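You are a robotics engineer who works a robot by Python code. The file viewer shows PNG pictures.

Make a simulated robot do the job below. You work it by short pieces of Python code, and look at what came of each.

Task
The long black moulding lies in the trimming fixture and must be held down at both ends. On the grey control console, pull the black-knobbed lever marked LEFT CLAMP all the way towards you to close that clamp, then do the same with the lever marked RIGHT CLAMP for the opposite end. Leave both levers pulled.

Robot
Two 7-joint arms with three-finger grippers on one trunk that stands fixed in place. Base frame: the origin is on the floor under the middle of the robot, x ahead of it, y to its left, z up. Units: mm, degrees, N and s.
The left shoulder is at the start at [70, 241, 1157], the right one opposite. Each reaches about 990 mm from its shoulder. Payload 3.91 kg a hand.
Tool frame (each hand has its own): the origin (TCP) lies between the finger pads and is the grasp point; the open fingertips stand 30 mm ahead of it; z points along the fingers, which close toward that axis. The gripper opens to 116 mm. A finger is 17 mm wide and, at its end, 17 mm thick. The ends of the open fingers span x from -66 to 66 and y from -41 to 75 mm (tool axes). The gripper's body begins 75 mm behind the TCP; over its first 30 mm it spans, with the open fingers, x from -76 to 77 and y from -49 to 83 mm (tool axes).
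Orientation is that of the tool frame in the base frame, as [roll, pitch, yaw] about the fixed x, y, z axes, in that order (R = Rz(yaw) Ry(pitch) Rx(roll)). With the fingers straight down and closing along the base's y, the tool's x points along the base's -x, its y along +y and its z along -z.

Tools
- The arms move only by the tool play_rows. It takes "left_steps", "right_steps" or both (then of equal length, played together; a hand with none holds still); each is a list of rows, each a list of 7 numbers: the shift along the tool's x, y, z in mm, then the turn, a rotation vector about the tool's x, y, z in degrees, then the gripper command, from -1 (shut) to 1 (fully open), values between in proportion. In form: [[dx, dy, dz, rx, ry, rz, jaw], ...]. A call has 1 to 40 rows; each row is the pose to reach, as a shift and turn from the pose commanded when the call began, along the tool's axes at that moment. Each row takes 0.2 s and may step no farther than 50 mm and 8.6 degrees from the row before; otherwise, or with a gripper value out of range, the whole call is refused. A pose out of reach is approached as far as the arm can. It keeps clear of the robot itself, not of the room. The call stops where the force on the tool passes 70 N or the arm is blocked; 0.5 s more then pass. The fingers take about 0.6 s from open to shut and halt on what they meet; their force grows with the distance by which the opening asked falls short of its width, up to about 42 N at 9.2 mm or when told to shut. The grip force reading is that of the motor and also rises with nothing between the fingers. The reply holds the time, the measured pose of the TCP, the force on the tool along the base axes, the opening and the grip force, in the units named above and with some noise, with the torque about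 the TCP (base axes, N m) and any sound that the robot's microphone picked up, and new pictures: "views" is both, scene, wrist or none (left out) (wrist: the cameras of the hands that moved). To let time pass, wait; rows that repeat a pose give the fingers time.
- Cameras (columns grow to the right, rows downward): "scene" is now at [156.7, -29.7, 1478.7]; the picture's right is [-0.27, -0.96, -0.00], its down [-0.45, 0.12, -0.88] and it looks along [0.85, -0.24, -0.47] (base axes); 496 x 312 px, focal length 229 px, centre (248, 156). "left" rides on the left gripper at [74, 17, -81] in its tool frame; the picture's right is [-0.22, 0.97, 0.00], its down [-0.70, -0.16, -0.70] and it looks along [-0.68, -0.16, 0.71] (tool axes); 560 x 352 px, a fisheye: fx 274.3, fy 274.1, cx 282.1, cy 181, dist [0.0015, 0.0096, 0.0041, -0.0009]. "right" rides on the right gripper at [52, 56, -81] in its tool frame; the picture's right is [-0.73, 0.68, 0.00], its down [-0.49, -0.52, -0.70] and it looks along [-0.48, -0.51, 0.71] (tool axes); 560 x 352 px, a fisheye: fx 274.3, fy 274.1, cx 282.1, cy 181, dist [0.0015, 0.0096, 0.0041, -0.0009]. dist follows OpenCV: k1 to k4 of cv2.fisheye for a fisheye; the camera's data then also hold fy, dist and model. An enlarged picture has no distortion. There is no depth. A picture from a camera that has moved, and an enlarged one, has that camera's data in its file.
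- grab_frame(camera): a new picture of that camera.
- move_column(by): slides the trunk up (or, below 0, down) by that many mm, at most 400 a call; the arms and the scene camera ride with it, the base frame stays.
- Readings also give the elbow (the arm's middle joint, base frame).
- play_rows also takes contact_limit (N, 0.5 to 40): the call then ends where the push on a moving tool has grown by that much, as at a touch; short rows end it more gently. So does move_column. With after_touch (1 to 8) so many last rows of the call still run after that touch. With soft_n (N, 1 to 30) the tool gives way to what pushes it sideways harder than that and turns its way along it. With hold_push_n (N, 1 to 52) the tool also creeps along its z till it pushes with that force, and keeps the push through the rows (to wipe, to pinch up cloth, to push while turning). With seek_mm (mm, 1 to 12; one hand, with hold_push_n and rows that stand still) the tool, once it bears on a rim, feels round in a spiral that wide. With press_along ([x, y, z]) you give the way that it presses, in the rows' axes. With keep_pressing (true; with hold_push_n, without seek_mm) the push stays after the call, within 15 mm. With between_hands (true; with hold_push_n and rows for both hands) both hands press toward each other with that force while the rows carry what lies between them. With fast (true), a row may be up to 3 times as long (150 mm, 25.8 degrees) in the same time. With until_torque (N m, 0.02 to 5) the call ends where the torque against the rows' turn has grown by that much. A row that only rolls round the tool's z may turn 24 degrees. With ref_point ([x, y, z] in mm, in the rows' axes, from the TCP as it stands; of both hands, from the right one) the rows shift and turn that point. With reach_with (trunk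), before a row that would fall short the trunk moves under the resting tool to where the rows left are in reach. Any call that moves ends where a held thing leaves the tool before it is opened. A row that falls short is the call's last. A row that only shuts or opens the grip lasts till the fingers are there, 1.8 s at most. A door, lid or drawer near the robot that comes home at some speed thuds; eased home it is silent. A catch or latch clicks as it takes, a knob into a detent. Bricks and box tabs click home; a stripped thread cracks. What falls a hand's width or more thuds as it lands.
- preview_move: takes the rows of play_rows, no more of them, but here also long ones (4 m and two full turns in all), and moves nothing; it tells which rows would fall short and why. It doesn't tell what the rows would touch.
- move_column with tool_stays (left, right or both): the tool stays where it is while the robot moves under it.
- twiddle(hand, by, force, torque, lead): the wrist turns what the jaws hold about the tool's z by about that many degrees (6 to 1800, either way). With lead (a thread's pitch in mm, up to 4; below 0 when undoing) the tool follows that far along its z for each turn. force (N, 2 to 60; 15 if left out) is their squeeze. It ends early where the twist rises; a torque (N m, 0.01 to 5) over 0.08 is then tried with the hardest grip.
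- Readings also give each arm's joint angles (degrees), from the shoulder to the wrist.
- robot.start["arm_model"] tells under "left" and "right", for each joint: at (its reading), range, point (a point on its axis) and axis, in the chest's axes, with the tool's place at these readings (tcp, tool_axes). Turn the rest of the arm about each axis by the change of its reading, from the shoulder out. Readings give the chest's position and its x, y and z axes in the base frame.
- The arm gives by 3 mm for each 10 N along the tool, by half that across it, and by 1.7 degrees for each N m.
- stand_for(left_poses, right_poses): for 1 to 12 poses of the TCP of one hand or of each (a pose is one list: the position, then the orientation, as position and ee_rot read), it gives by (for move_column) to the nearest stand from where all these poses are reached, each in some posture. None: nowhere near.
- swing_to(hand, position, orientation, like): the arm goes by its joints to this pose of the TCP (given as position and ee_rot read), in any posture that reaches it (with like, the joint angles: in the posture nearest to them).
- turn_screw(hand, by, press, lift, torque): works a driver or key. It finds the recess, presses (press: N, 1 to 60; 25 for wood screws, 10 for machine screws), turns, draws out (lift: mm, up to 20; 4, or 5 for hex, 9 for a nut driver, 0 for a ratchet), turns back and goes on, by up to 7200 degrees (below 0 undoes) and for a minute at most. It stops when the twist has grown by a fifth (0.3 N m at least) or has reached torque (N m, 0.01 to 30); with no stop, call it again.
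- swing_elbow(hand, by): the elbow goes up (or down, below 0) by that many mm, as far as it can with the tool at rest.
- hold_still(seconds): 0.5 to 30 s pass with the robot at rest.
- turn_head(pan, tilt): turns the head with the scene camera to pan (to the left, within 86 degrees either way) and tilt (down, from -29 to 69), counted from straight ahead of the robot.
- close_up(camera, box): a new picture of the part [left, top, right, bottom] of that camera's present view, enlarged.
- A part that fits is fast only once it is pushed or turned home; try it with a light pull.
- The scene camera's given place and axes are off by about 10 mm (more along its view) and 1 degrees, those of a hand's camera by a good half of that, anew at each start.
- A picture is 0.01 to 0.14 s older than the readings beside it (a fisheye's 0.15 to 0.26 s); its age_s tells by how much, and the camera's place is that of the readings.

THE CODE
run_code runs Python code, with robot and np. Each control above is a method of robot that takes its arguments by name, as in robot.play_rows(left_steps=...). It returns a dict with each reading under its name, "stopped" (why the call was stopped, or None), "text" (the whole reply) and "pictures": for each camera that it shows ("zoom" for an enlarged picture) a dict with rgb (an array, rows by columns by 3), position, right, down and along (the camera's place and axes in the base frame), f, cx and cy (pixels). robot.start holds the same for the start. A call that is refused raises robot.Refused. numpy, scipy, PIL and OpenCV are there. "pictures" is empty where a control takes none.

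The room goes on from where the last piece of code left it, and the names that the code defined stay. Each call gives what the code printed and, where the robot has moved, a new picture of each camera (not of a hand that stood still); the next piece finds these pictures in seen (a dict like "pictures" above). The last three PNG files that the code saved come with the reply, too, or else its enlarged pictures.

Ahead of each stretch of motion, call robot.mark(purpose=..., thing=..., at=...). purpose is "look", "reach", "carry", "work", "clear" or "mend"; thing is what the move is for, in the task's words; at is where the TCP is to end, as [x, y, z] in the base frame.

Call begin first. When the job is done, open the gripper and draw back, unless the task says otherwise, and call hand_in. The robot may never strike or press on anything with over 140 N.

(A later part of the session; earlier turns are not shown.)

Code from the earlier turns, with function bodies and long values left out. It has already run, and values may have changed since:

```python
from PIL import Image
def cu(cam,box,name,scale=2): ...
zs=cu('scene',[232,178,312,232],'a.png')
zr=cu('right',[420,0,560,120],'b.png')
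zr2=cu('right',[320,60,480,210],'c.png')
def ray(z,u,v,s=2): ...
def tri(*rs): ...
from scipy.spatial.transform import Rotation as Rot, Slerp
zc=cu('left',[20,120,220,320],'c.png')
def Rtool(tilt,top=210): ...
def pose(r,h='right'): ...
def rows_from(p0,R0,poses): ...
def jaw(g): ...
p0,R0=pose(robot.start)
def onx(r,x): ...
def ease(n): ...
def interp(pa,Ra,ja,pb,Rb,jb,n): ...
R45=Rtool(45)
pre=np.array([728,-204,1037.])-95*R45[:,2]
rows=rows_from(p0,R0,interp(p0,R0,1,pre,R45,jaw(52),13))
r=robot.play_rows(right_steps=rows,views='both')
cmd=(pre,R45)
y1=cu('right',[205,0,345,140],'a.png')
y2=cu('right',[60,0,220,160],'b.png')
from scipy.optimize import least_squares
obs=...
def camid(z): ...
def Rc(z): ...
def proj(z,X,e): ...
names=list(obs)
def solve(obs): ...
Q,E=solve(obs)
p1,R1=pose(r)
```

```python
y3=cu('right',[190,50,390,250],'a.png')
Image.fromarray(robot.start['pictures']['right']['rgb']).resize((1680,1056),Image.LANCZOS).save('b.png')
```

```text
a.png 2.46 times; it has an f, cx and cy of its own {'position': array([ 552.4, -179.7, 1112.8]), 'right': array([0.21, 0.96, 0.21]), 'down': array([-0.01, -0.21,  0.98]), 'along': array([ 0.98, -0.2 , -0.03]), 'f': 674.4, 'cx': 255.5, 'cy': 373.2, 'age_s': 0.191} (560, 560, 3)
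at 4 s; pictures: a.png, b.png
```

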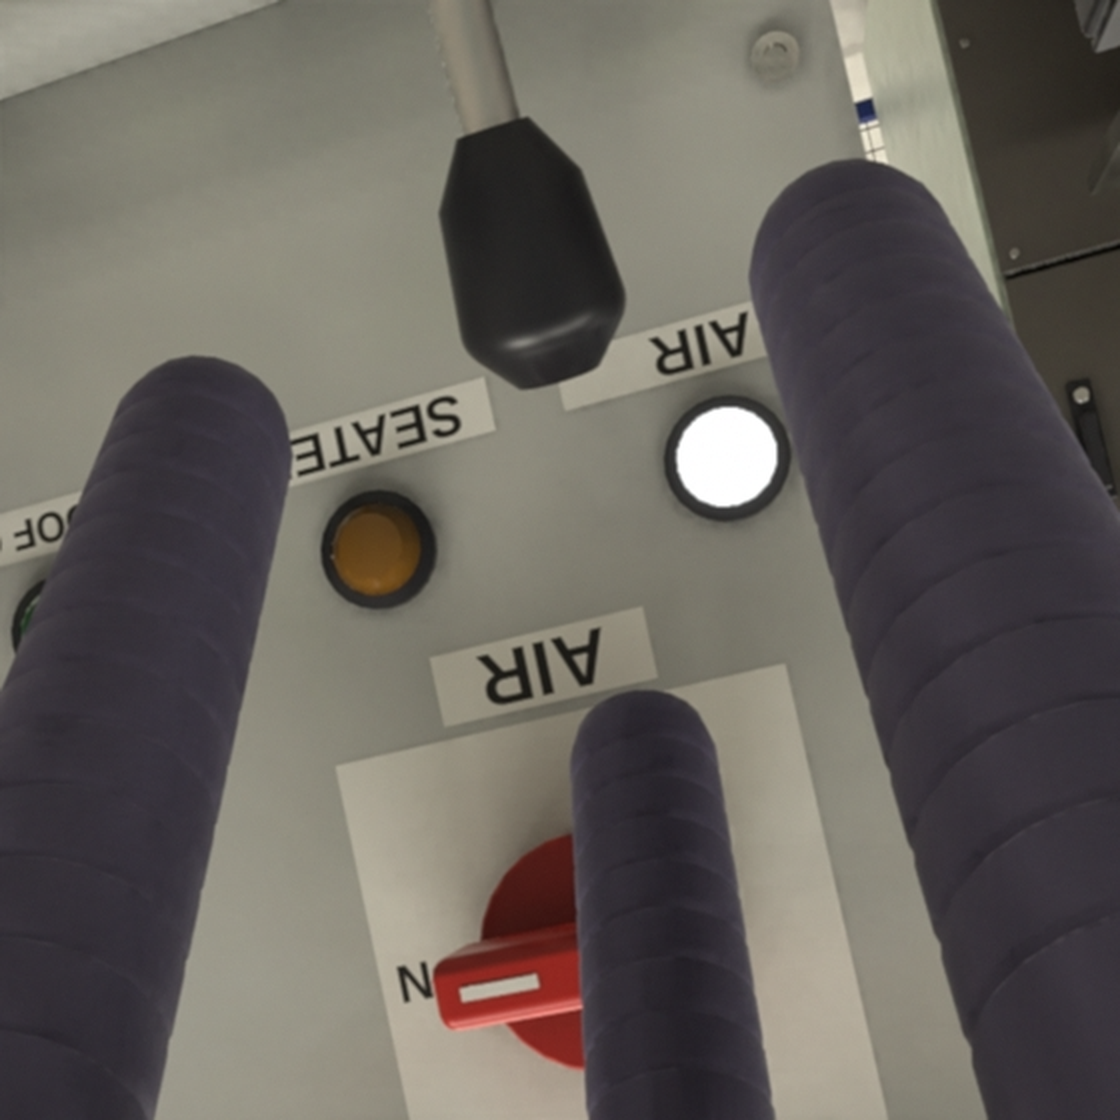

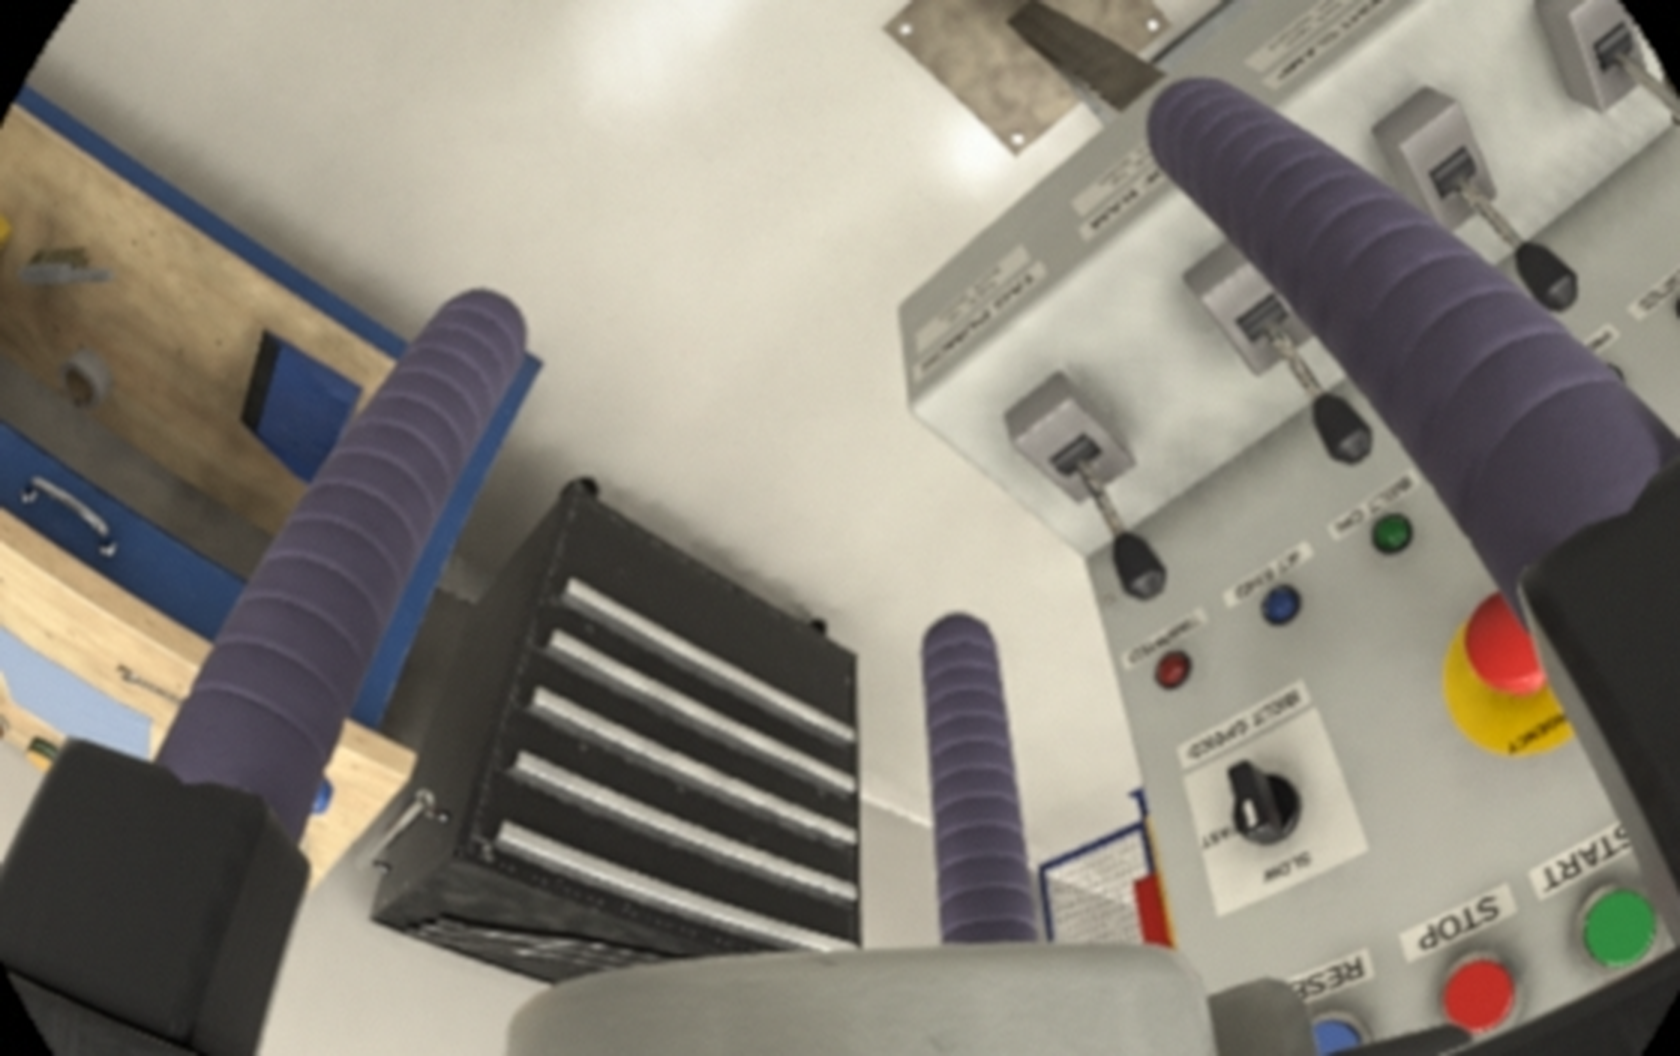

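```python
import cv2
def fray(z,u,v):
    K=np.array([[z['f'],0,z['cx']],[0,z['fy'],z['cy']],[0,0,1]])
    x,y=cv2.fisheye.undistortPoints(np.array([[[u,v]]],float),K,np.array(z['dist'],float))[0,0]
    d=Rc(z)@np.array([x,y,1]); return np.array(z['position']),d/np.linalg.norm(d)
f0=robot.start['pictures']['right']
fing=[(y3,p1,R1,26.4,a,ray(y3,*uv)[1]) for a,uv in [(90,(852,262)),(330,(200,447)),(210,(644,762))]]+[(f0,p0,R0,58,a,fray(f0,uv[0]/3,uv[1]/3)[1]) for a,uv in [(90,(1200,128)),(330,(480,336)),(210,(958,649))]]
def solve(obs):
    names=list(obs)
    X0=np.concatenate([np.zeros(18)]+[tri(*[ray(*o) for o in obs[n]])[0] for n in names]+[np.zeros(2)])
    def res(x):
        E=x[:18].reshape(3,6); out=list((E/np.array([[10,10,15,1,1,1],[5,5,6,.6,.6,.6],[5,5,6,.6,.6,.6]])).ravel())
        for i,n in enumerate(names):
            for z,u,v in obs[n]:
                d=Rc(z).T@ray(z,u,v)[1]
                out+=list((proj(z,x[18+3*i:21+3*i],E[camid(z)])-d)/0.003)
        out+=[x[-1]/2,x[-2]/1]
        for z,p,R,rad,a,d in fing:
            a=np.radians(a); rr=rad+8.5+x[-2]; X=p+R@np.array([rr*np.cos(a),rr*np.sin(a),21.5+x[-1]])
            out+=list((proj(z,X,E[1])-Rc(z).T@d)/0.006)
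        return np.array(out)
    s=least_squares(res,X0)
    print(s.cost,s.x[:18].reshape(3,6),s.x[-2:],s.fun[-18:])
    return {n:s.x[18+3*i:21+3*i] for i,n in enumerate(names)},s.x[:18].reshape(3,6)
Q,E=solve(obs)
for n in Q: print(n,Q[n])
def cray(z,u,v,s=2):
    e=E[1]; d=Rc(z).T@ray(z,u,v,s)[1]
    return z['position']+Rc(z)@e[:3],Rc(z)@Rot.from_rotvec(np.radians(e[3:])).apply(d)
for x in (755,765,785): print(onx(cray(y3,440,995),x),onx(cray(y3,600,970),x))
```

```text
12.557684283980839 [[ 6.6  -5.24 13.2   0.81  0.67 -0.15]
 [-6.32  5.91 -5.09  0.55  0.18  0.29]
 [-0.97  1.9   1.38 -0.24 -0.11 -0.17]] [0.05 0.51] [-0.23 -0.54 -0.12 -0.13 -0.27 -0.08 -0.07 -0.55  0.02  0.34  0.79  0.29
 -0.36  0.7   0.02  0.17  0.05 -0.03]
k1 [ 725.66 -205.61 1046.68]
k1neck [ 718.21 -205.91 1031.96]
hub1 [ 701.   -205.31  991.93]
k2 [ 725.47 -319.73 1045.77]
k2neck [ 717.86 -320.14 1032.09]
hub2 [ 701.29 -320.31  991.62]
b1FR [ 667.89 -223.23  988.05]
b1BR [ 723.72 -223.82  988.16]
b1BL [ 727.37 -186.86  986.38]
b2FL [ 666.89 -301.57  988.18]
b2FR [ 668.16 -338.3   987.02]
b2BL [ 722.09 -300.07  988.96]
h2FL [ 687.39 -308.77  988.69]
h2FR [ 687.52 -331.7   988.28]
h2BL [ 702.15 -307.36  990.08]
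shelfBL [ 788.48 -152.06  959.8 ]
air [ 785.23 -185.74 1066.53]
screw [ 786.76 -162.15 1000.07]
h3FL [ 687.69 -427.86  988.4 ]
h3BL [ 703.81 -427.93  988.44]
[ 755.   -248.55 1145.1 ] [ 755.   -222.3  1146.01]
[ 765.   -251.55 1146.42] [ 765.   -224.03 1147.38]
[ 785.   -257.54 1149.07] [ 785.   -227.51 1150.12]
at 4 s; pictures: none, as the robot has not moved
```

```python
def up(t): t=np.radians(t); return np.array([np.cos(t),0,np.sin(t)])
def show(r):
    print({k:r[k] for k in r if k in('t','stopped','right_position','right_ee_rot','right_force','right_wrist_torque','right_finger_gap','right_grasp_force','right_joint angles')})
    print([l for l in r['text'].split('\n') if not l.startswith(('left_','right_','chest','head','trunk','t:'))])
K1=np.array([725.6,-205.6,1046.5])
g1=K1-8*R45[:,2]+4*up(45)
pa,Ra=cmd
ps=interp(pa,Ra,jaw(52),g1,R45,jaw(52),7)+[(g1,R45,-1)]
robot.mark(purpose='reach',thing='LEFT CLAMP lever',at=[float(v) for v in g1])
r=robot.play_rows(right_steps=rows_from(pa,Ra,ps),views='both'); show(r); print(g1)
cmd=(g1,R45)
```

```text
{'stopped': None, 't': 6.3, 'right_position': [720.8, -206.0, 1056.1], 'right_ee_rot': [-153.3, 37.9, -140.8], 'right_force': [-2.0, -1.6, 1.4], 'right_wrist_torque': [0.27, -0.05, 0.36], 'right_finger_gap': 25.6, 'right_grasp_force': 41.4, 'right_joint angles': [154.0, -4.2, 2.3, 109.5, 42.5, 1.3, -68.4]}
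["right joints allow a turn about the tool's z of: [360.0, -310.0]"]
[ 722.77 -205.6  1054.99]
at 6 s; pictures: scene, right
```

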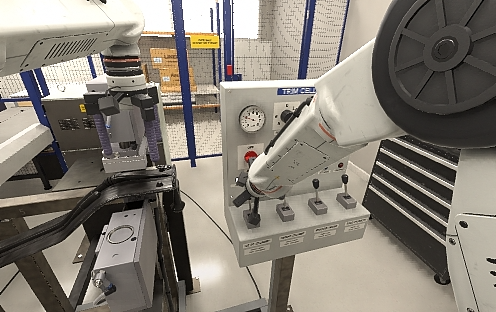

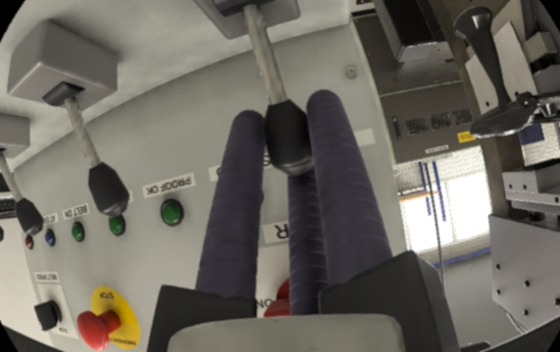

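```python
def arc(g,R,piv,angs,j=-1):
    out=[]
    for a in angs:
        M=Rot.from_rotvec([0,-np.radians(a),0]).as_matrix()
        out.append((piv+M@(g-piv),M@R,j))
    return out
piv1=np.array([695.0,-205.6,980.5])
angs=[1.5,4]+list(np.arange(7.5,43,3.5))+[45,47]+list(np.arange(48.3,60,1.3))
ps=arc(g1,R45,piv1,angs)
rows=rows_from(*cmd,ps)
pv=robot.preview_move(right_steps=rows)['text']; print(len(rows),pv)
if 'every row' in pv:
    robot.mark(purpose='work',thing='LEFT CLAMP lever',at=[float(v) for v in arc(g1,R45,piv1,[50])[0][0]])
    r=robot.play_rows(right_steps=rows,contact_limit=18,views='both'); show(r)
    p,R=pose(r); print(Rot.from_matrix(R@R45.T).as_rotvec(degrees=True))
```

```text
25 every row is in reach
{'stopped': "stopped in row 25 (right hand): the force on the tool changed by as much as was asked; the commanded pose now lies on the row's line, as far along as the tool got", 't': 12.0, 'right_position': [650.1, -204.6, 1047.4], 'right_ee_rot': [-62.9, 57.0, -66.6], 'right_force': [4.2, -4.5, -6.1], 'right_wrist_torque': [-0.11, 0.02, 0.17], 'right_finger_gap': 25.6, 'right_grasp_force': 41.4, 'right_joint angles': [132.0, -1.3, 5.2, 127.6, -40.5, 125.1, -77.3]}
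["right joints allow a turn about the tool's z of: [300.0, -40.0]", 'heard: rip, rip, click, click', "stopped in row 25 (right hand): the force on the tool changed by as much as was asked; the commanded pose now lies on the row's line, as far along as the tool got"]
[  0.06 -59.37   0.17]
at 12 s; pictures: scene, right
```

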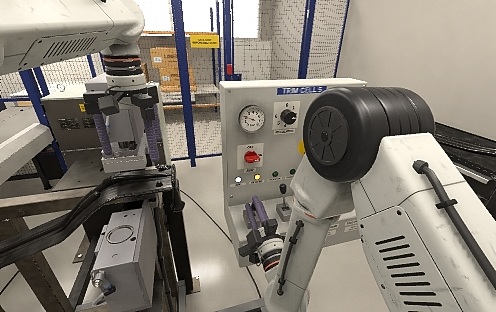

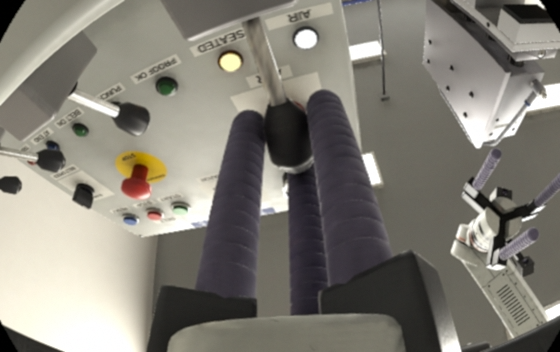

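```python
print(r['text'])
w1=cu('right',[170,0,370,200],'a.png')
s1=cu('scene',[222,168,312,238],'b.png')
s2=cu('scene',[0,120,200,290],'c.png')
```

```text
t: 12.0
left_position: [686.6, 64.4, 1271.0]
left_ee_rot: [179.9, -0.1, -180.0]
left_force: [-0.6, 0.4, 0.7]
left_wrist_torque: [-0.02, 0.02, -0.01]
left_finger_gap: 115.8
left_grasp_force: 0.0
left_joint angles: [143.4, -6.8, 19.3, 48.0, 32.8, -116.8, 58.0]
left_elbow: [312.7, 185.8, 1433.6]
right_position: [650.1, -204.6, 1047.4]
right_ee_rot: [-62.9, 57.0, -66.6]
right_force: [4.2, -4.5, -6.1]
right_wrist_torque: [-0.11, 0.02, 0.17]
right_finger_gap: 25.6
right_grasp_force: 41.4
right_joint angles: [132.0, -1.3, 5.2, 127.6, -40.5, 125.1, -77.3]
right_elbow: [365.6, -227.1, 1378.8]
right joints allow a turn about the tool's z of: [300.0, -40.0]
trunk travel left (down, up): [-694.0, 146.0]
chest position: [6.8, -0.8, 1156.2]
chest axes: [[1.0, -0.0001, -0.0059], [0.0001, 1.0, 0.001], [0.0059, -0.001, 1.0]]
head pan, tilt: [-15.4, 27.6]
heard: rip, rip, click, click
stopped in row 25 (right hand): the force on the tool changed by as much as was asked; the commanded pose now lies on the row's line, as far along as the tool got
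a.png 2.26 times; it has an f, cx and cy of its own {'position': array([ 591.1, -182.4,  957.8]), 'right': array([-0.08,  0.96,  0.28]), 'down': array([-0.85, -0.21,  0.49]), 'along': array([ 0.53, -0.2 ,  0.83]), 'f': 619.2, 'cx': 317.3, 'cy': 513.6, 'age_s': 0.209} (560, 560, 3)
b.png 4.46 times; it has an f, cx and cy of its own {'position': array([ 159.3,  -29.3, 1478.1]), 'right': array([-0.27, -0.96,  0.  ]), 'down': array([-0.45,  0.12, -0.88]), 'along': array([ 0.85, -0.24, -0.47]), 'f': 1019.4, 'cx': 163.3, 'cy': -53.5, 'age_s': 0.094} (312, 496, 3)
c.png 1.84 times; it has an f, cx and cy of its own {'position': array([ 159.3,  -29.3, 1478.1]), 'right': array([-0.27, -0.96,  0.  ]), 'down': array([-0.45,  0.12, -0.88]), 'along': array([ 0.85, -0.24, -0.47]), 'f': 419.8, 'cx': 455.2, 'cy': 66.1, 'age_s': 0.094} (312, 496, 3)
at 12 s; pictures: a.png, b.png, c.png
```

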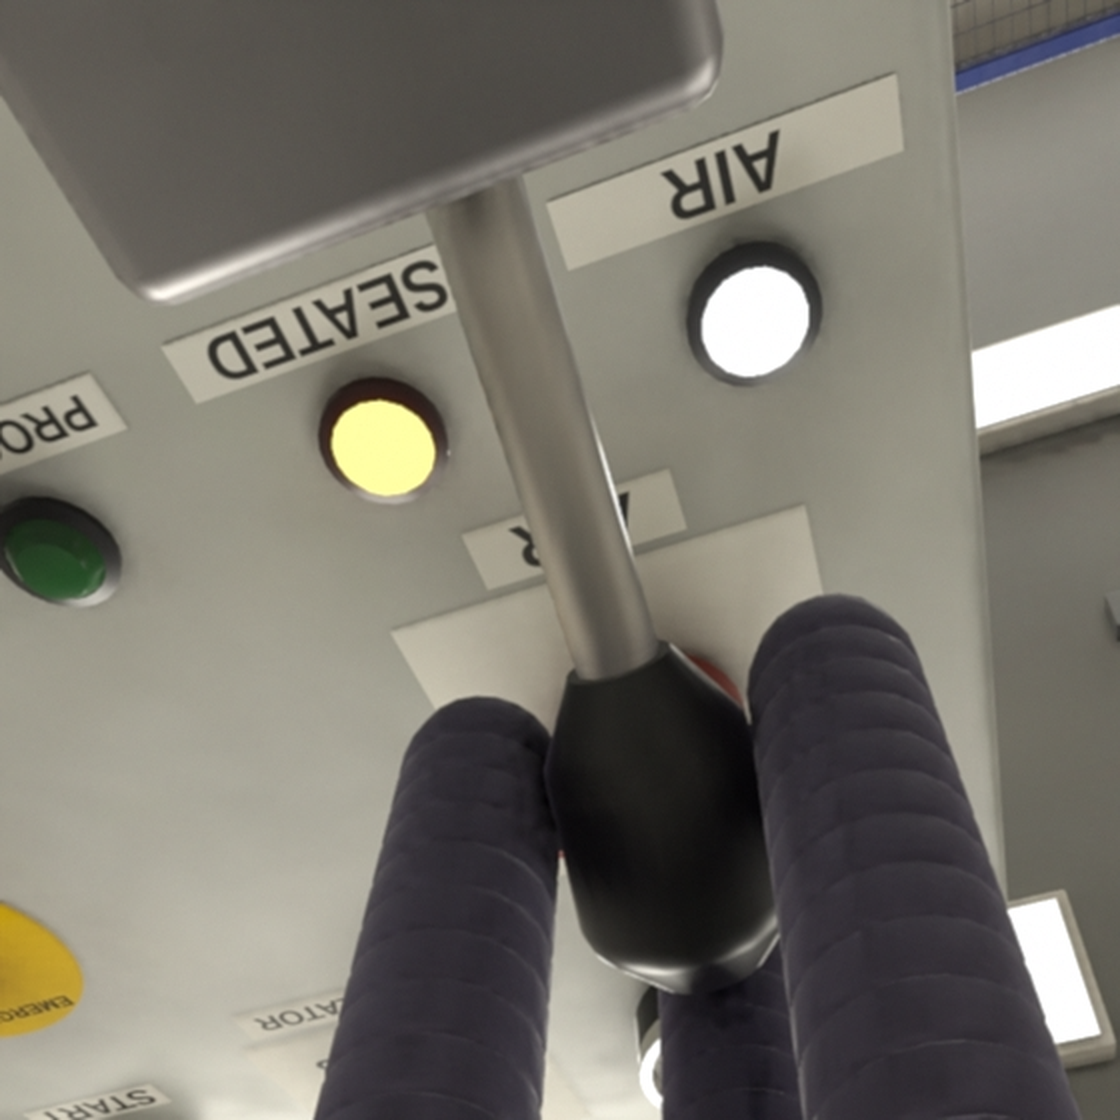

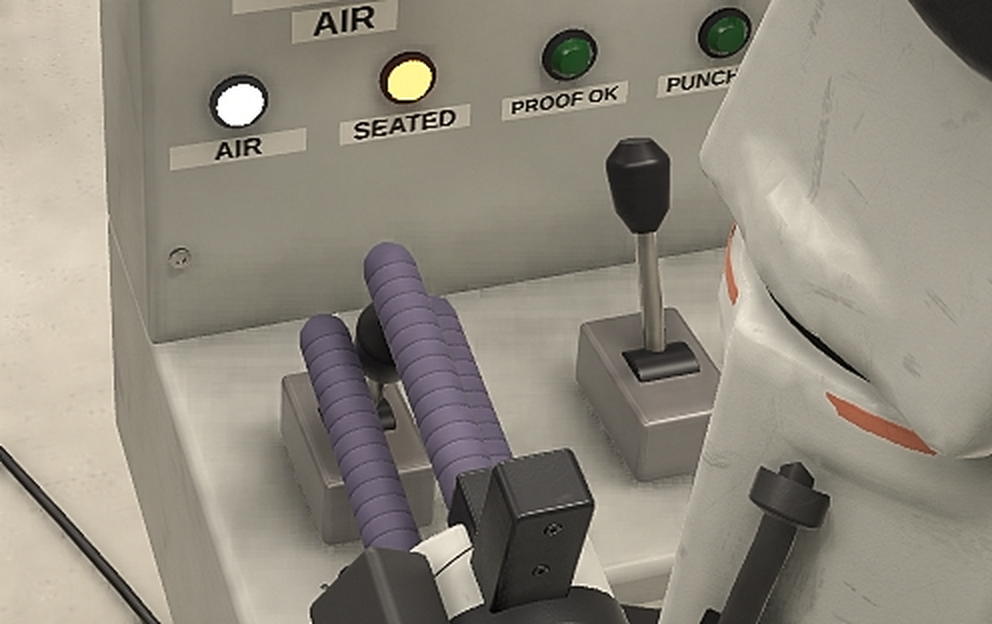

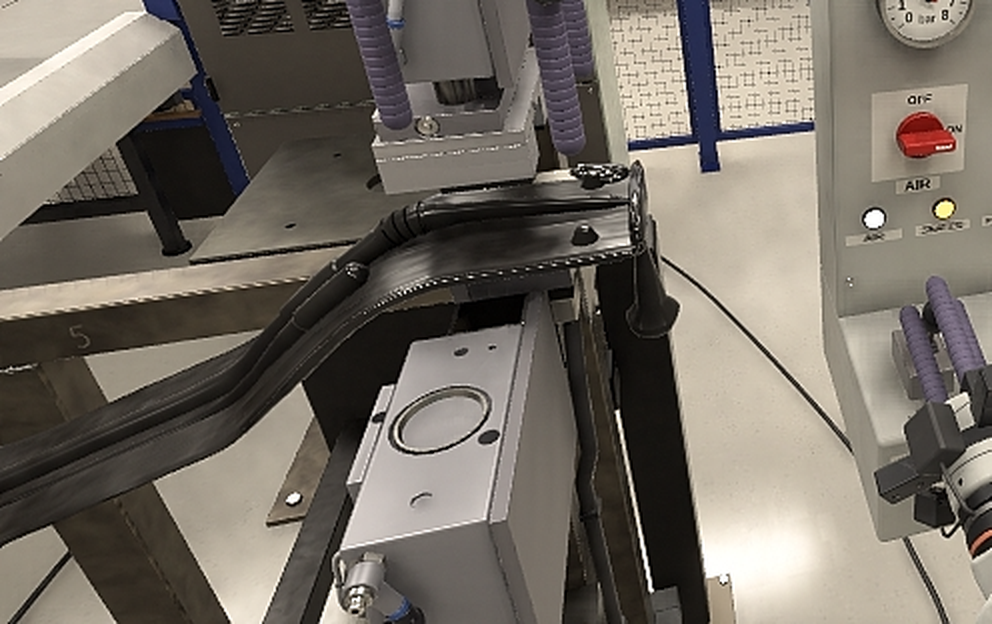

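```python
def px(z,X,e): q=proj(z,X,e); return np.array([2*(q[0]/q[2]*z['f']+z['cx']),2*(q[1]/q[2]*z['f']+z['cy'])])
for n in ('air','b1FR','k2','screw'): print(n,px(w1,Q[n],E[1]),px(s1,Q[n],E[0]))
for a in (20,25,28,30,32,35):
    d=np.array([-np.sin(np.radians(a)),0,np.cos(np.radians(a))])
    print(a,[px(w1,piv1+L*d,E[1]) for L in (56.5,72.7,88)],[px(s1,piv1+L*d,E[0]) for L in (56.5,72.7,88)])
```

```text
air [747.61 312.96] [241.02 103.6 ]
b1FR [159.15 298.6 ] [433.18 464.96]
k2 [-142.94  709.23] [639.92 185.85]
screw [ 825.53 -330.88] [181.54 258.  ]
20 [array([621.49, 662.9 ]), array([669.19, 809.35]), array([708.08, 928.76])] [array([379.54, 354.  ]), array([385.54, 327.94]), array([391.41, 302.47])]
25 [array([619.23, 681.78]), array([668.49, 838.13]), array([709.15, 967.18])] [array([383.53, 367.27]), array([390.81, 345.19]), array([397.95, 323.54])]
28 [array([617.11, 691.59]), array([667.27, 854.18]), array([709.02, 989.48])] [array([385.85, 375.57]), array([393.88, 356.01]), array([401.76, 336.81])]
30 [array([615.35, 697.44]), array([666.09, 864.32]), array([ 708.57, 1004.  ])] [array([387.36, 381.23]), array([395.88, 363.4 ]), array([404.25, 345.88])]
32 [array([613.29, 702.72]), array([664.6 , 873.98]), array([ 707.82, 1018.23])] [array([388.84, 386.98]), array([397.84, 370.92]), array([406.7 , 355.12])]
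35 [array([609.64, 709.48]), array([661.74, 887.51]), array([ 706.06, 1038.95])] [array([391.  , 395.76]), array([400.7 , 382.42]), array([410.26, 369.28])]
at 12 s; pictures: none, as the robot has not moved
```

```python
pa,Ra=pose(r)
K2=np.array([725.3,-320.0,1046.3]); g2=K2-8*R45[:,2]+4*up(45)
pre2=g2-55*R45[:,2]
def bez(P,s):
    P=[np.array(p,float) for p in P]
    while len(P)>1: P=[a+(b-a)*s for a,b in zip(P,P[1:])]
    return P[0]
ctrl=[pa,pa+[-45,0,0],pa+[-65,0,20],pre2+[-45,0,20],pre2]
rv=Rot.from_matrix(Ra.T@R45).as_rotvec()
ps=[(pa,Ra,jaw(52))]+[(bez(ctrl,s),Ra@Rot.from_rotvec(rv*s).as_matrix(),jaw(52)) for s in ease(13)]
def clear(ps,piv,a):
    d=np.array([-np.sin(np.radians(a)),0,np.cos(np.radians(a))]); kn=np.array([piv+L*d for L in (62,70,80)])
    out=[]
    for p,R,j in ps:
        rr=(j+1)*29+8.5
        F=np.array([p+R@[rr*np.cos(b),rr*np.sin(b),z] for b in np.radians([90,210,330]) for z in np.linspace(-75,21.5,20)])
        out.append(round(float(np.linalg.norm(F[:,None]-kn[None],axis=2).min()-19.5)))
    return out
print(clear(ps,piv1,25))
rows=rows_from(pa,Ra,ps)
pv=robot.preview_move(right_steps=rows)['text']; print(pv)
if 'every row' in pv and min(clear(ps,piv1,25))>8:
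    robot.mark(purpose='clear',thing='LEFT CLAMP lever',at=[float(v) for v in pa])
    r=robot.play_rows(right_steps=rows[:1]); show(r)
    pb,Rb=pose(r)
    robot.mark(purpose='reach',thing='RIGHT CLAMP lever',at=[float(v) for v in pre2])
    r=robot.play_rows(right_steps=rows_from(pb,Rb,ps[1:]),views='both'); show(r); print(pre2)
```

```text
[9, 9, 10, 14, 17, 17, 13, 14, 25, 42, 57, 66, 69, 69]
every row is in reach
{'stopped': None, 't': 13.2, 'right_position': [651.4, -203.4, 1048.6], 'right_ee_rot': [-63.1, 57.0, -66.7], 'right_force': [0.0, -0.4, 0.4], 'right_wrist_torque': [-0.01, 0.01, -0.01], 'right_finger_gap': 51.6, 'right_grasp_force': 0.1, 'right_joint angles': [132.0, -1.1, 5.3, 127.5, -40.2, 124.6, -77.1]}
["right joints allow a turn about the tool's z of: [290.0, -40.0]"]
{'stopped': None, 't': 16.3, 'right_position': [681.1, -321.9, 1094.2], 'right_ee_rot': [-153.9, 37.6, -141.1], 'right_force': [-0.8, 0.3, 1.4], 'right_wrist_torque': [0.01, 0.02, 0.0], 'right_finger_gap': 51.6, 'right_grasp_force': 0.0, 'right_joint angles': [162.6, 8.1, -6.6, 114.6, 38.4, -4.2, -76.3]}
["right joints allow a turn about the tool's z of: [280.0, -210.0]"]
[ 683.58 -320.   1093.68]
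at 16 s; pictures: scene, right
```

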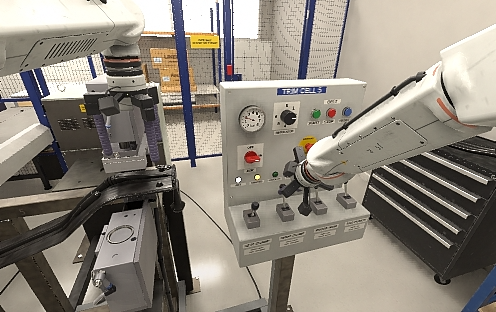

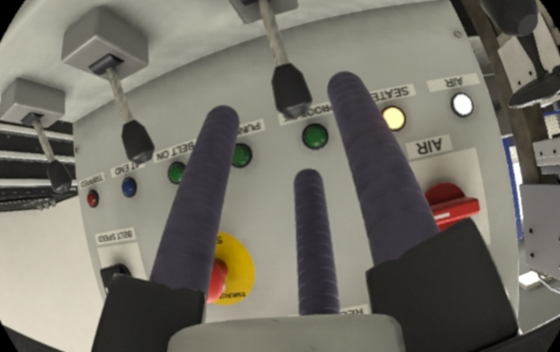

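```python
w2=cu('right',[205,0,375,170],'a.png')
s3=cu('scene',[232,178,312,232],'b.png')
for n in ('k2','k2neck','hub2'): print(n,px(w2,Q[n],E[1]))
print('b1FR',px(s3,Q['b1FR'],E[0]))
for a in (20,25,30):
    d=np.array([-np.sin(np.radians(a)),0,np.cos(np.radians(a))]); print(a,[px(s3,piv1+L*d,E[0]) for L in (72.7,88)])
```

```text
a.png 2.65 times; it has an f, cx and cy of its own {'position': array([ 573.1, -298.6, 1101.4]), 'right': array([0.21, 0.95, 0.21]), 'down': array([-0.01, -0.21,  0.98]), 'along': array([ 0.98, -0.21, -0.04]), 'f': 726.7, 'cx': 252.2, 'cy': 589.0, 'age_s': 0.204} (560, 560, 3)
b.png 5.78 times; it has an f, cx and cy of its own {'position': array([ 156.8,  -29.3, 1478.8]), 'right': array([-0.27, -0.96,  0.  ]), 'down': array([-0.45,  0.12, -0.88]), 'along': array([ 0.85, -0.24, -0.47]), 'f': 1321.5, 'cx': 109.3, 'cy': -127.1, 'age_s': 0.089} (312, 496, 3)
k2 [557.73 680.71]
k2neck [513.81 534.24]
hub2 [387.18  59.81]
b1FR [354.85 488.17]
20 [array([293.06, 310.87]), array([300.58, 277.88])]
25 [array([299.86, 333.13]), array([309.01, 305.09])]
30 [array([306.41, 356.65]), array([317.15, 333.93])]
at 16 s; pictures: a.png, b.png
```

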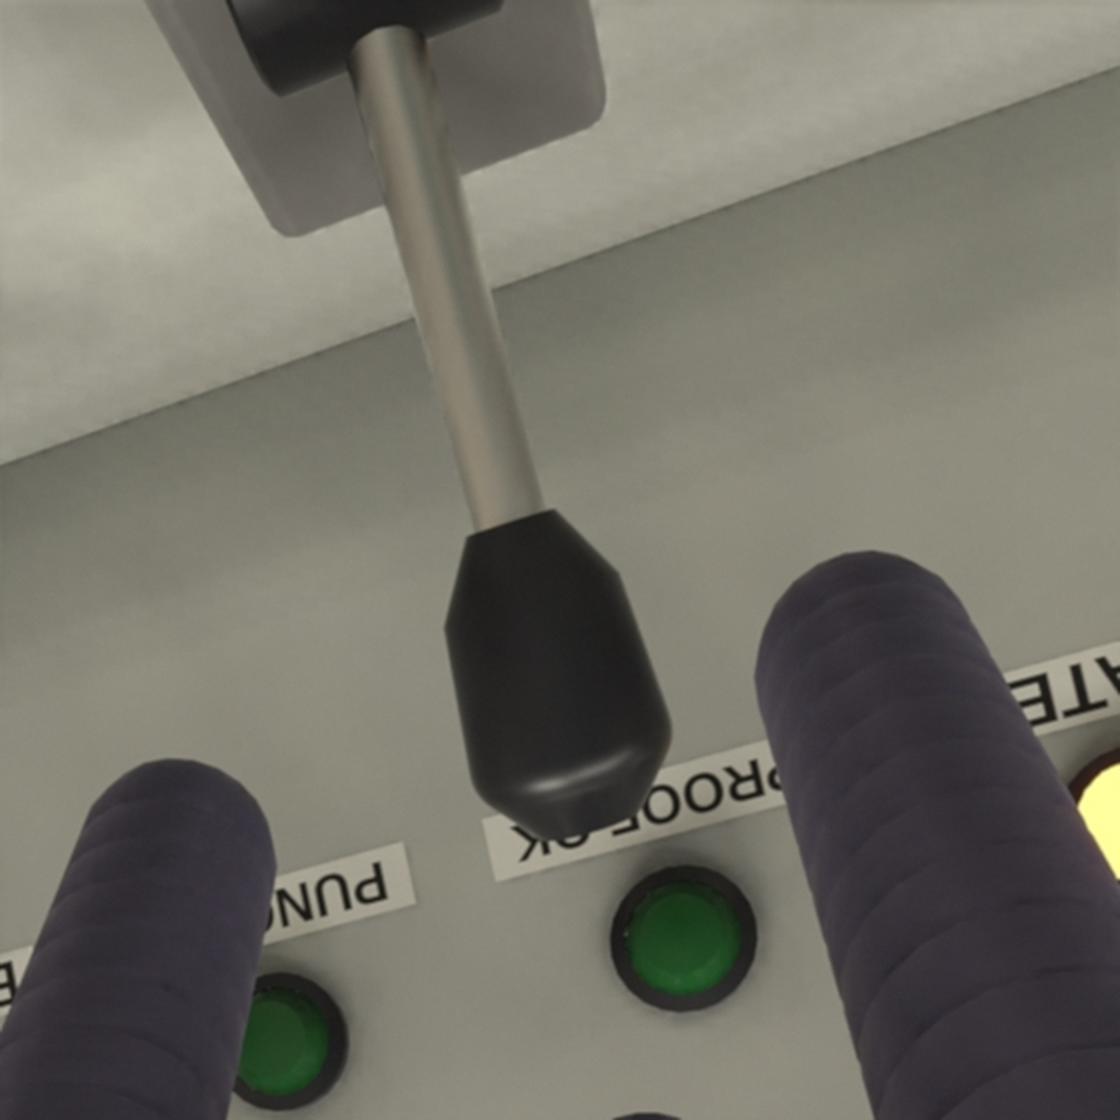

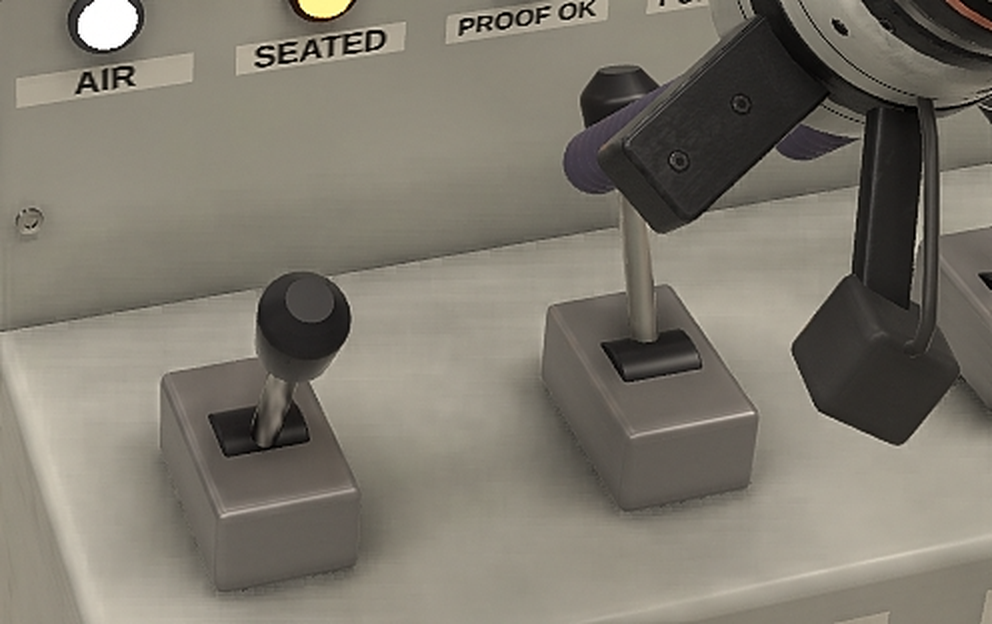

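```python
pa,Ra=pose(r)
ps=interp(pa,Ra,jaw(52),g2,R45,jaw(52),5)+[(g2,R45,-1)]
robot.mark(purpose='reach',thing='RIGHT CLAMP lever',at=[float(v) for v in g2])
r=robot.play_rows(right_steps=rows_from(pa,Ra,ps),views='both'); show(r); print(g2)
```

```text
{'stopped': None, 't': 18.3, 'right_position': [722.8, -319.6, 1052.5], 'right_ee_rot': [-153.7, 37.3, -141.2], 'right_force': [-1.6, -2.3, 1.0], 'right_wrist_torque': [0.14, 0.03, -0.05], 'right_finger_gap': 25.4, 'right_grasp_force': 42.1, 'right_joint angles': [153.6, 10.0, -4.0, 108.0, 36.6, -0.7, -76.9]}
["right joints allow a turn about the tool's z of: [360.0, -290.0]"]
[ 722.47 -320.   1054.79]
at 18 s; pictures: scene, right
```

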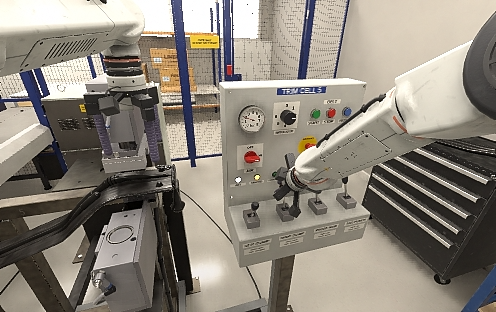

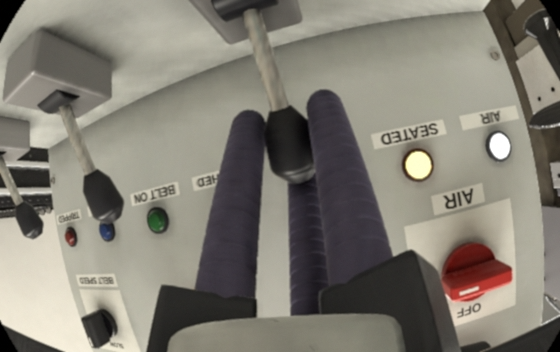

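```python
pa,Ra=pose(r)
piv2=np.array([695.0,-320.0,980.5])
angs=[1.5,4]+list(np.arange(7.5,43,3.5))+[45,47]+list(np.arange(48.3,56.5,1.3))
rows=rows_from(pa,Ra,arc(pa,Ra,piv2,angs))
pv=robot.preview_move(right_steps=rows)['text']; print(len(rows),pv)
if 'every row' in pv:
    robot.mark(purpose='work',thing='RIGHT CLAMP lever',at=[float(v) for v in arc(pa,Ra,piv2,[54])[0][0]])
    r=robot.play_rows(right_steps=rows,contact_limit=18,views='both'); show(r)
    p,R=pose(r); print(Rot.from_matrix(R@Ra.T).as_rotvec(degrees=True))
    w3=cu('right',[170,0,370,200],'a.png')
    s4=cu('scene',[0,120,200,290],'c.png')
    print(px(w3,Q['b2FR'],E[1]))
    for a in (20,25,30):
        d=np.array([-np.sin(np.radians(a)),0,np.cos(np.radians(a))]); print(a,[px(w3,piv2+L*d,E[1]) for L in (56.5,72.7,88)])
```

```text
22 every row is in reach
{'stopped': None, 't': 23.1, 'right_position': [655.3, -320.9, 1047.6], 'right_ee_rot': [-68.6, 58.4, -71.8], 'right_force': [11.4, -1.7, 7.1], 'right_wrist_torque': [-0.13, 0.05, 0.03], 'right_finger_gap': 25.4, 'right_grasp_force': 41.5, 'right_joint angles': [132.3, 52.8, 13.5, 127.2, -61.4, 93.1, -95.2]}
["right joints allow a turn about the tool's z of: [280.0, -130.0]", 'heard: click']
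[  0.05 -56.51   0.01]
a.png 2.26 times; it has an f, cx and cy of its own {'position': array([ 590.1, -297.7,  962.8]), 'right': array([-0.05,  0.96,  0.29]), 'down': array([-0.82, -0.21,  0.53]), 'along': array([ 0.57, -0.21,  0.79]), 'f': 619.2, 'cx': 317.3, 'cy': 513.6, 'age_s': 0.194} (560, 560, 3)
c.png 1.84 times; it has an f, cx and cy of its own {'position': array([ 158.4,  -29.9, 1479.4]), 'right': array([-0.27, -0.96,  0.  ]), 'down': array([-0.45,  0.12, -0.88]), 'along': array([ 0.85, -0.23, -0.47]), 'f': 419.8, 'cx': 455.2, 'cy': 66.1, 'age_s': 0.079} (312, 496, 3)
[159.94 269.85]
20 [array([643.25, 678.37]), array([690.17, 830.44]), array([728.74, 955.49])]
25 [array([640.3 , 695.34]), array([688.72, 857.68]), array([729.06, 992.96])]
30 [array([635.69, 708.87]), array([685.5 , 882.09]), array([ 727.65, 1028.67])]
at 23 s; pictures: scene, right, a.png, c.png
```

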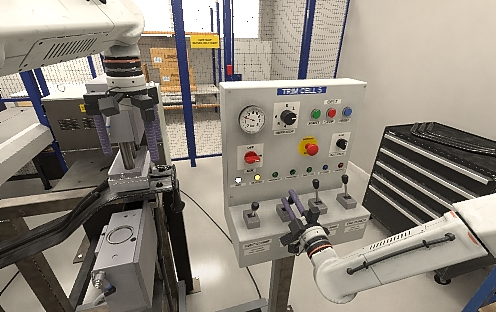

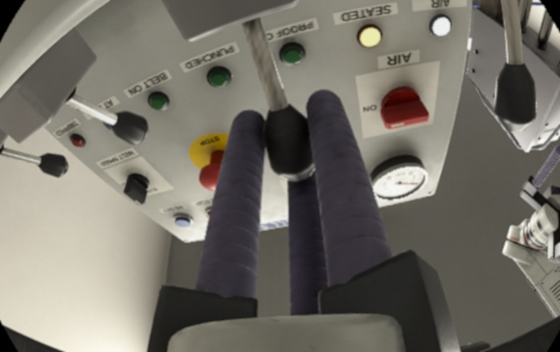

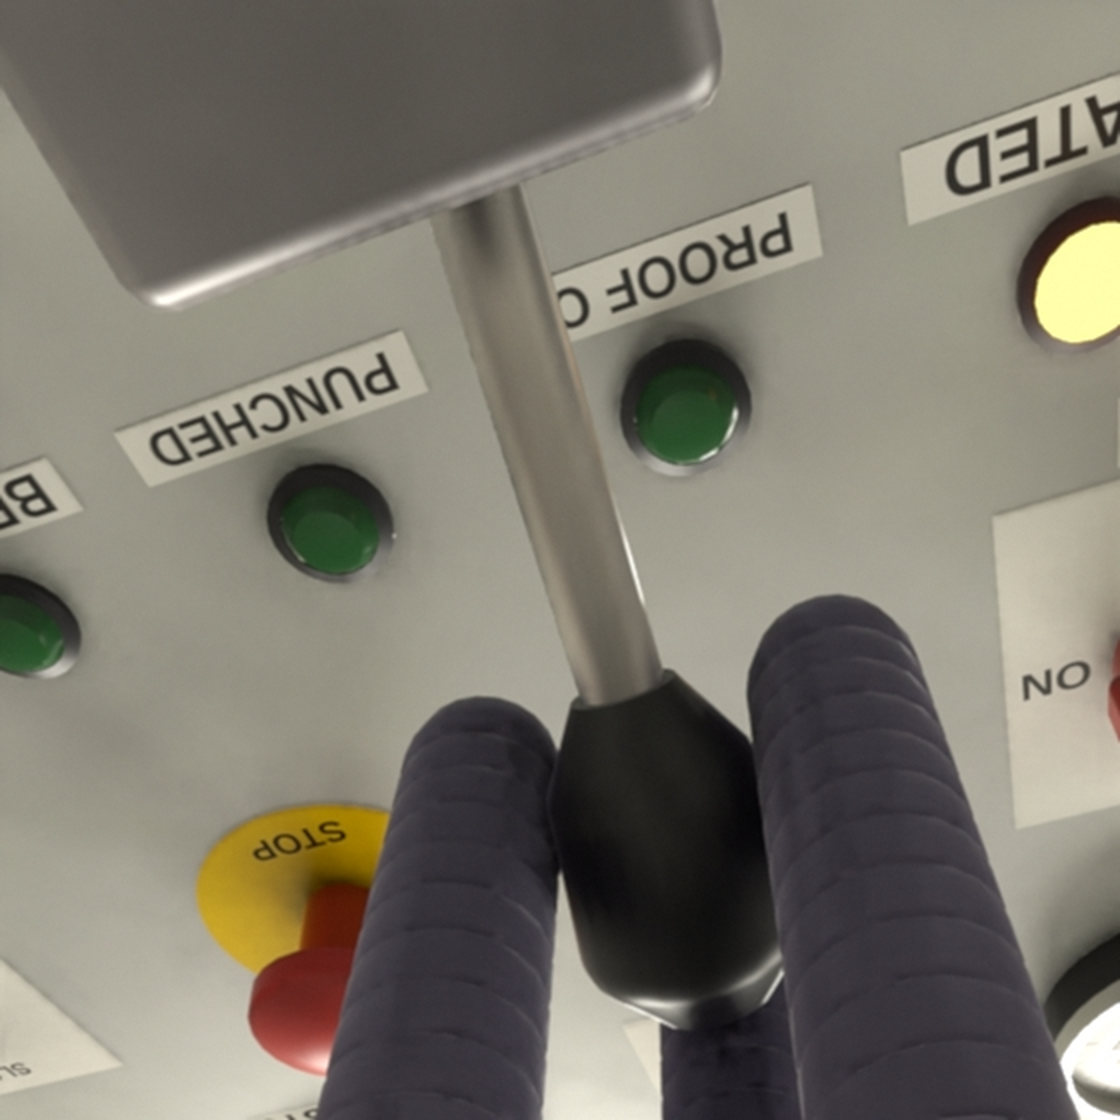

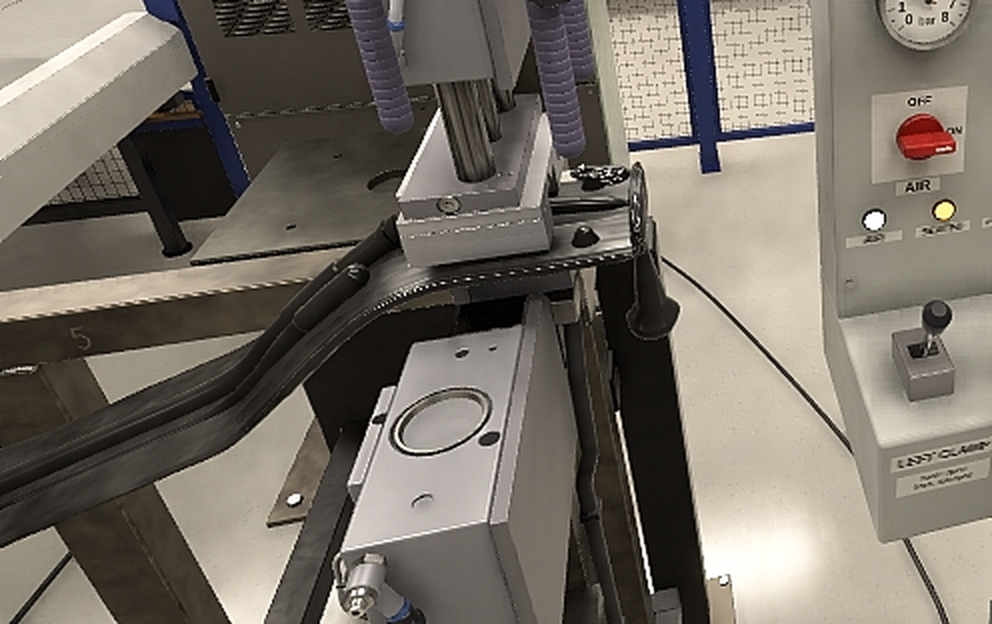

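```python
pa,Ra=pose(r)
pe=pa+[-95,-10,0]
ps=[(pa,Ra,jaw(52))]+interp(pa,Ra,jaw(52),pe,Ra,1,6)
rows=rows_from(pa,Ra,ps)
pv=robot.preview_move(right_steps=rows)['text']; print(pv)
if 'every row' in pv:
    robot.mark(purpose='clear',thing='RIGHT CLAMP lever',at=[float(v) for v in pe])
    r=robot.play_rows(right_steps=rows,views='both'); show(r)
    s5=cu('scene',[232,178,312,232],'a.png')
    s6=cu('scene',[205,85,385,235],'b.png')
    lf=robot.grab_frame(camera='left')['pictures']['left']; Image.fromarray(lf['rgb']).resize((1120,704),Image.LANCZOS).save('c.png')
    for pv_ in (piv1,piv2):
        for a in (20,25):
            d=np.array([-np.sin(np.radians(a)),0,np.cos(np.radians(a))]); print(a,px(s5,pv_+88*d,E[0]))
```

```text
every row is in reach
{'stopped': None, 't': 26.1, 'right_position': [556.2, -328.8, 1044.3], 'right_ee_rot': [-68.5, 58.6, -71.7], 'right_force': [0.4, -0.2, 0.4], 'right_wrist_torque': [-0.01, 0.0, 0.0], 'right_finger_gap': 115.6, 'right_grasp_force': 0.0, 'right_joint angles': [144.9, 62.9, -3.2, 141.0, -73.1, 97.4, -102.6]}
["right joints allow a turn about the tool's z of: [330.0, -80.0]"]
a.png 5.78 times; it has an f, cx and cy of its own {'position': array([ 156.5,  -30.2, 1479.3]), 'right': array([-0.27, -0.96, -0.  ]), 'down': array([-0.45,  0.12, -0.88]), 'along': array([ 0.85, -0.23, -0.47]), 'f': 1321.5, 'cx': 109.3, 'cy': -127.1, 'age_s': 0.087} (312, 496, 3)
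b.png 2.08 times; it has an f, cx and cy of its own {'position': array([ 156.5,  -30.2, 1479.3]), 'right': array([-0.27, -0.96, -0.  ]), 'down': array([-0.45,  0.12, -0.88]), 'along': array([ 0.85, -0.23, -0.47]), 'f': 475.7, 'cx': 150.2, 'cy': 147.7, 'age_s': 0.087} (312, 496, 3)
20 [298.15 279.4 ]
25 [306.57 306.6 ]
20 [720.85 204.76]
25 [731.87 230.3 ]
at 26 s; pictures: scene, right, a.png, b.png, c.png
```

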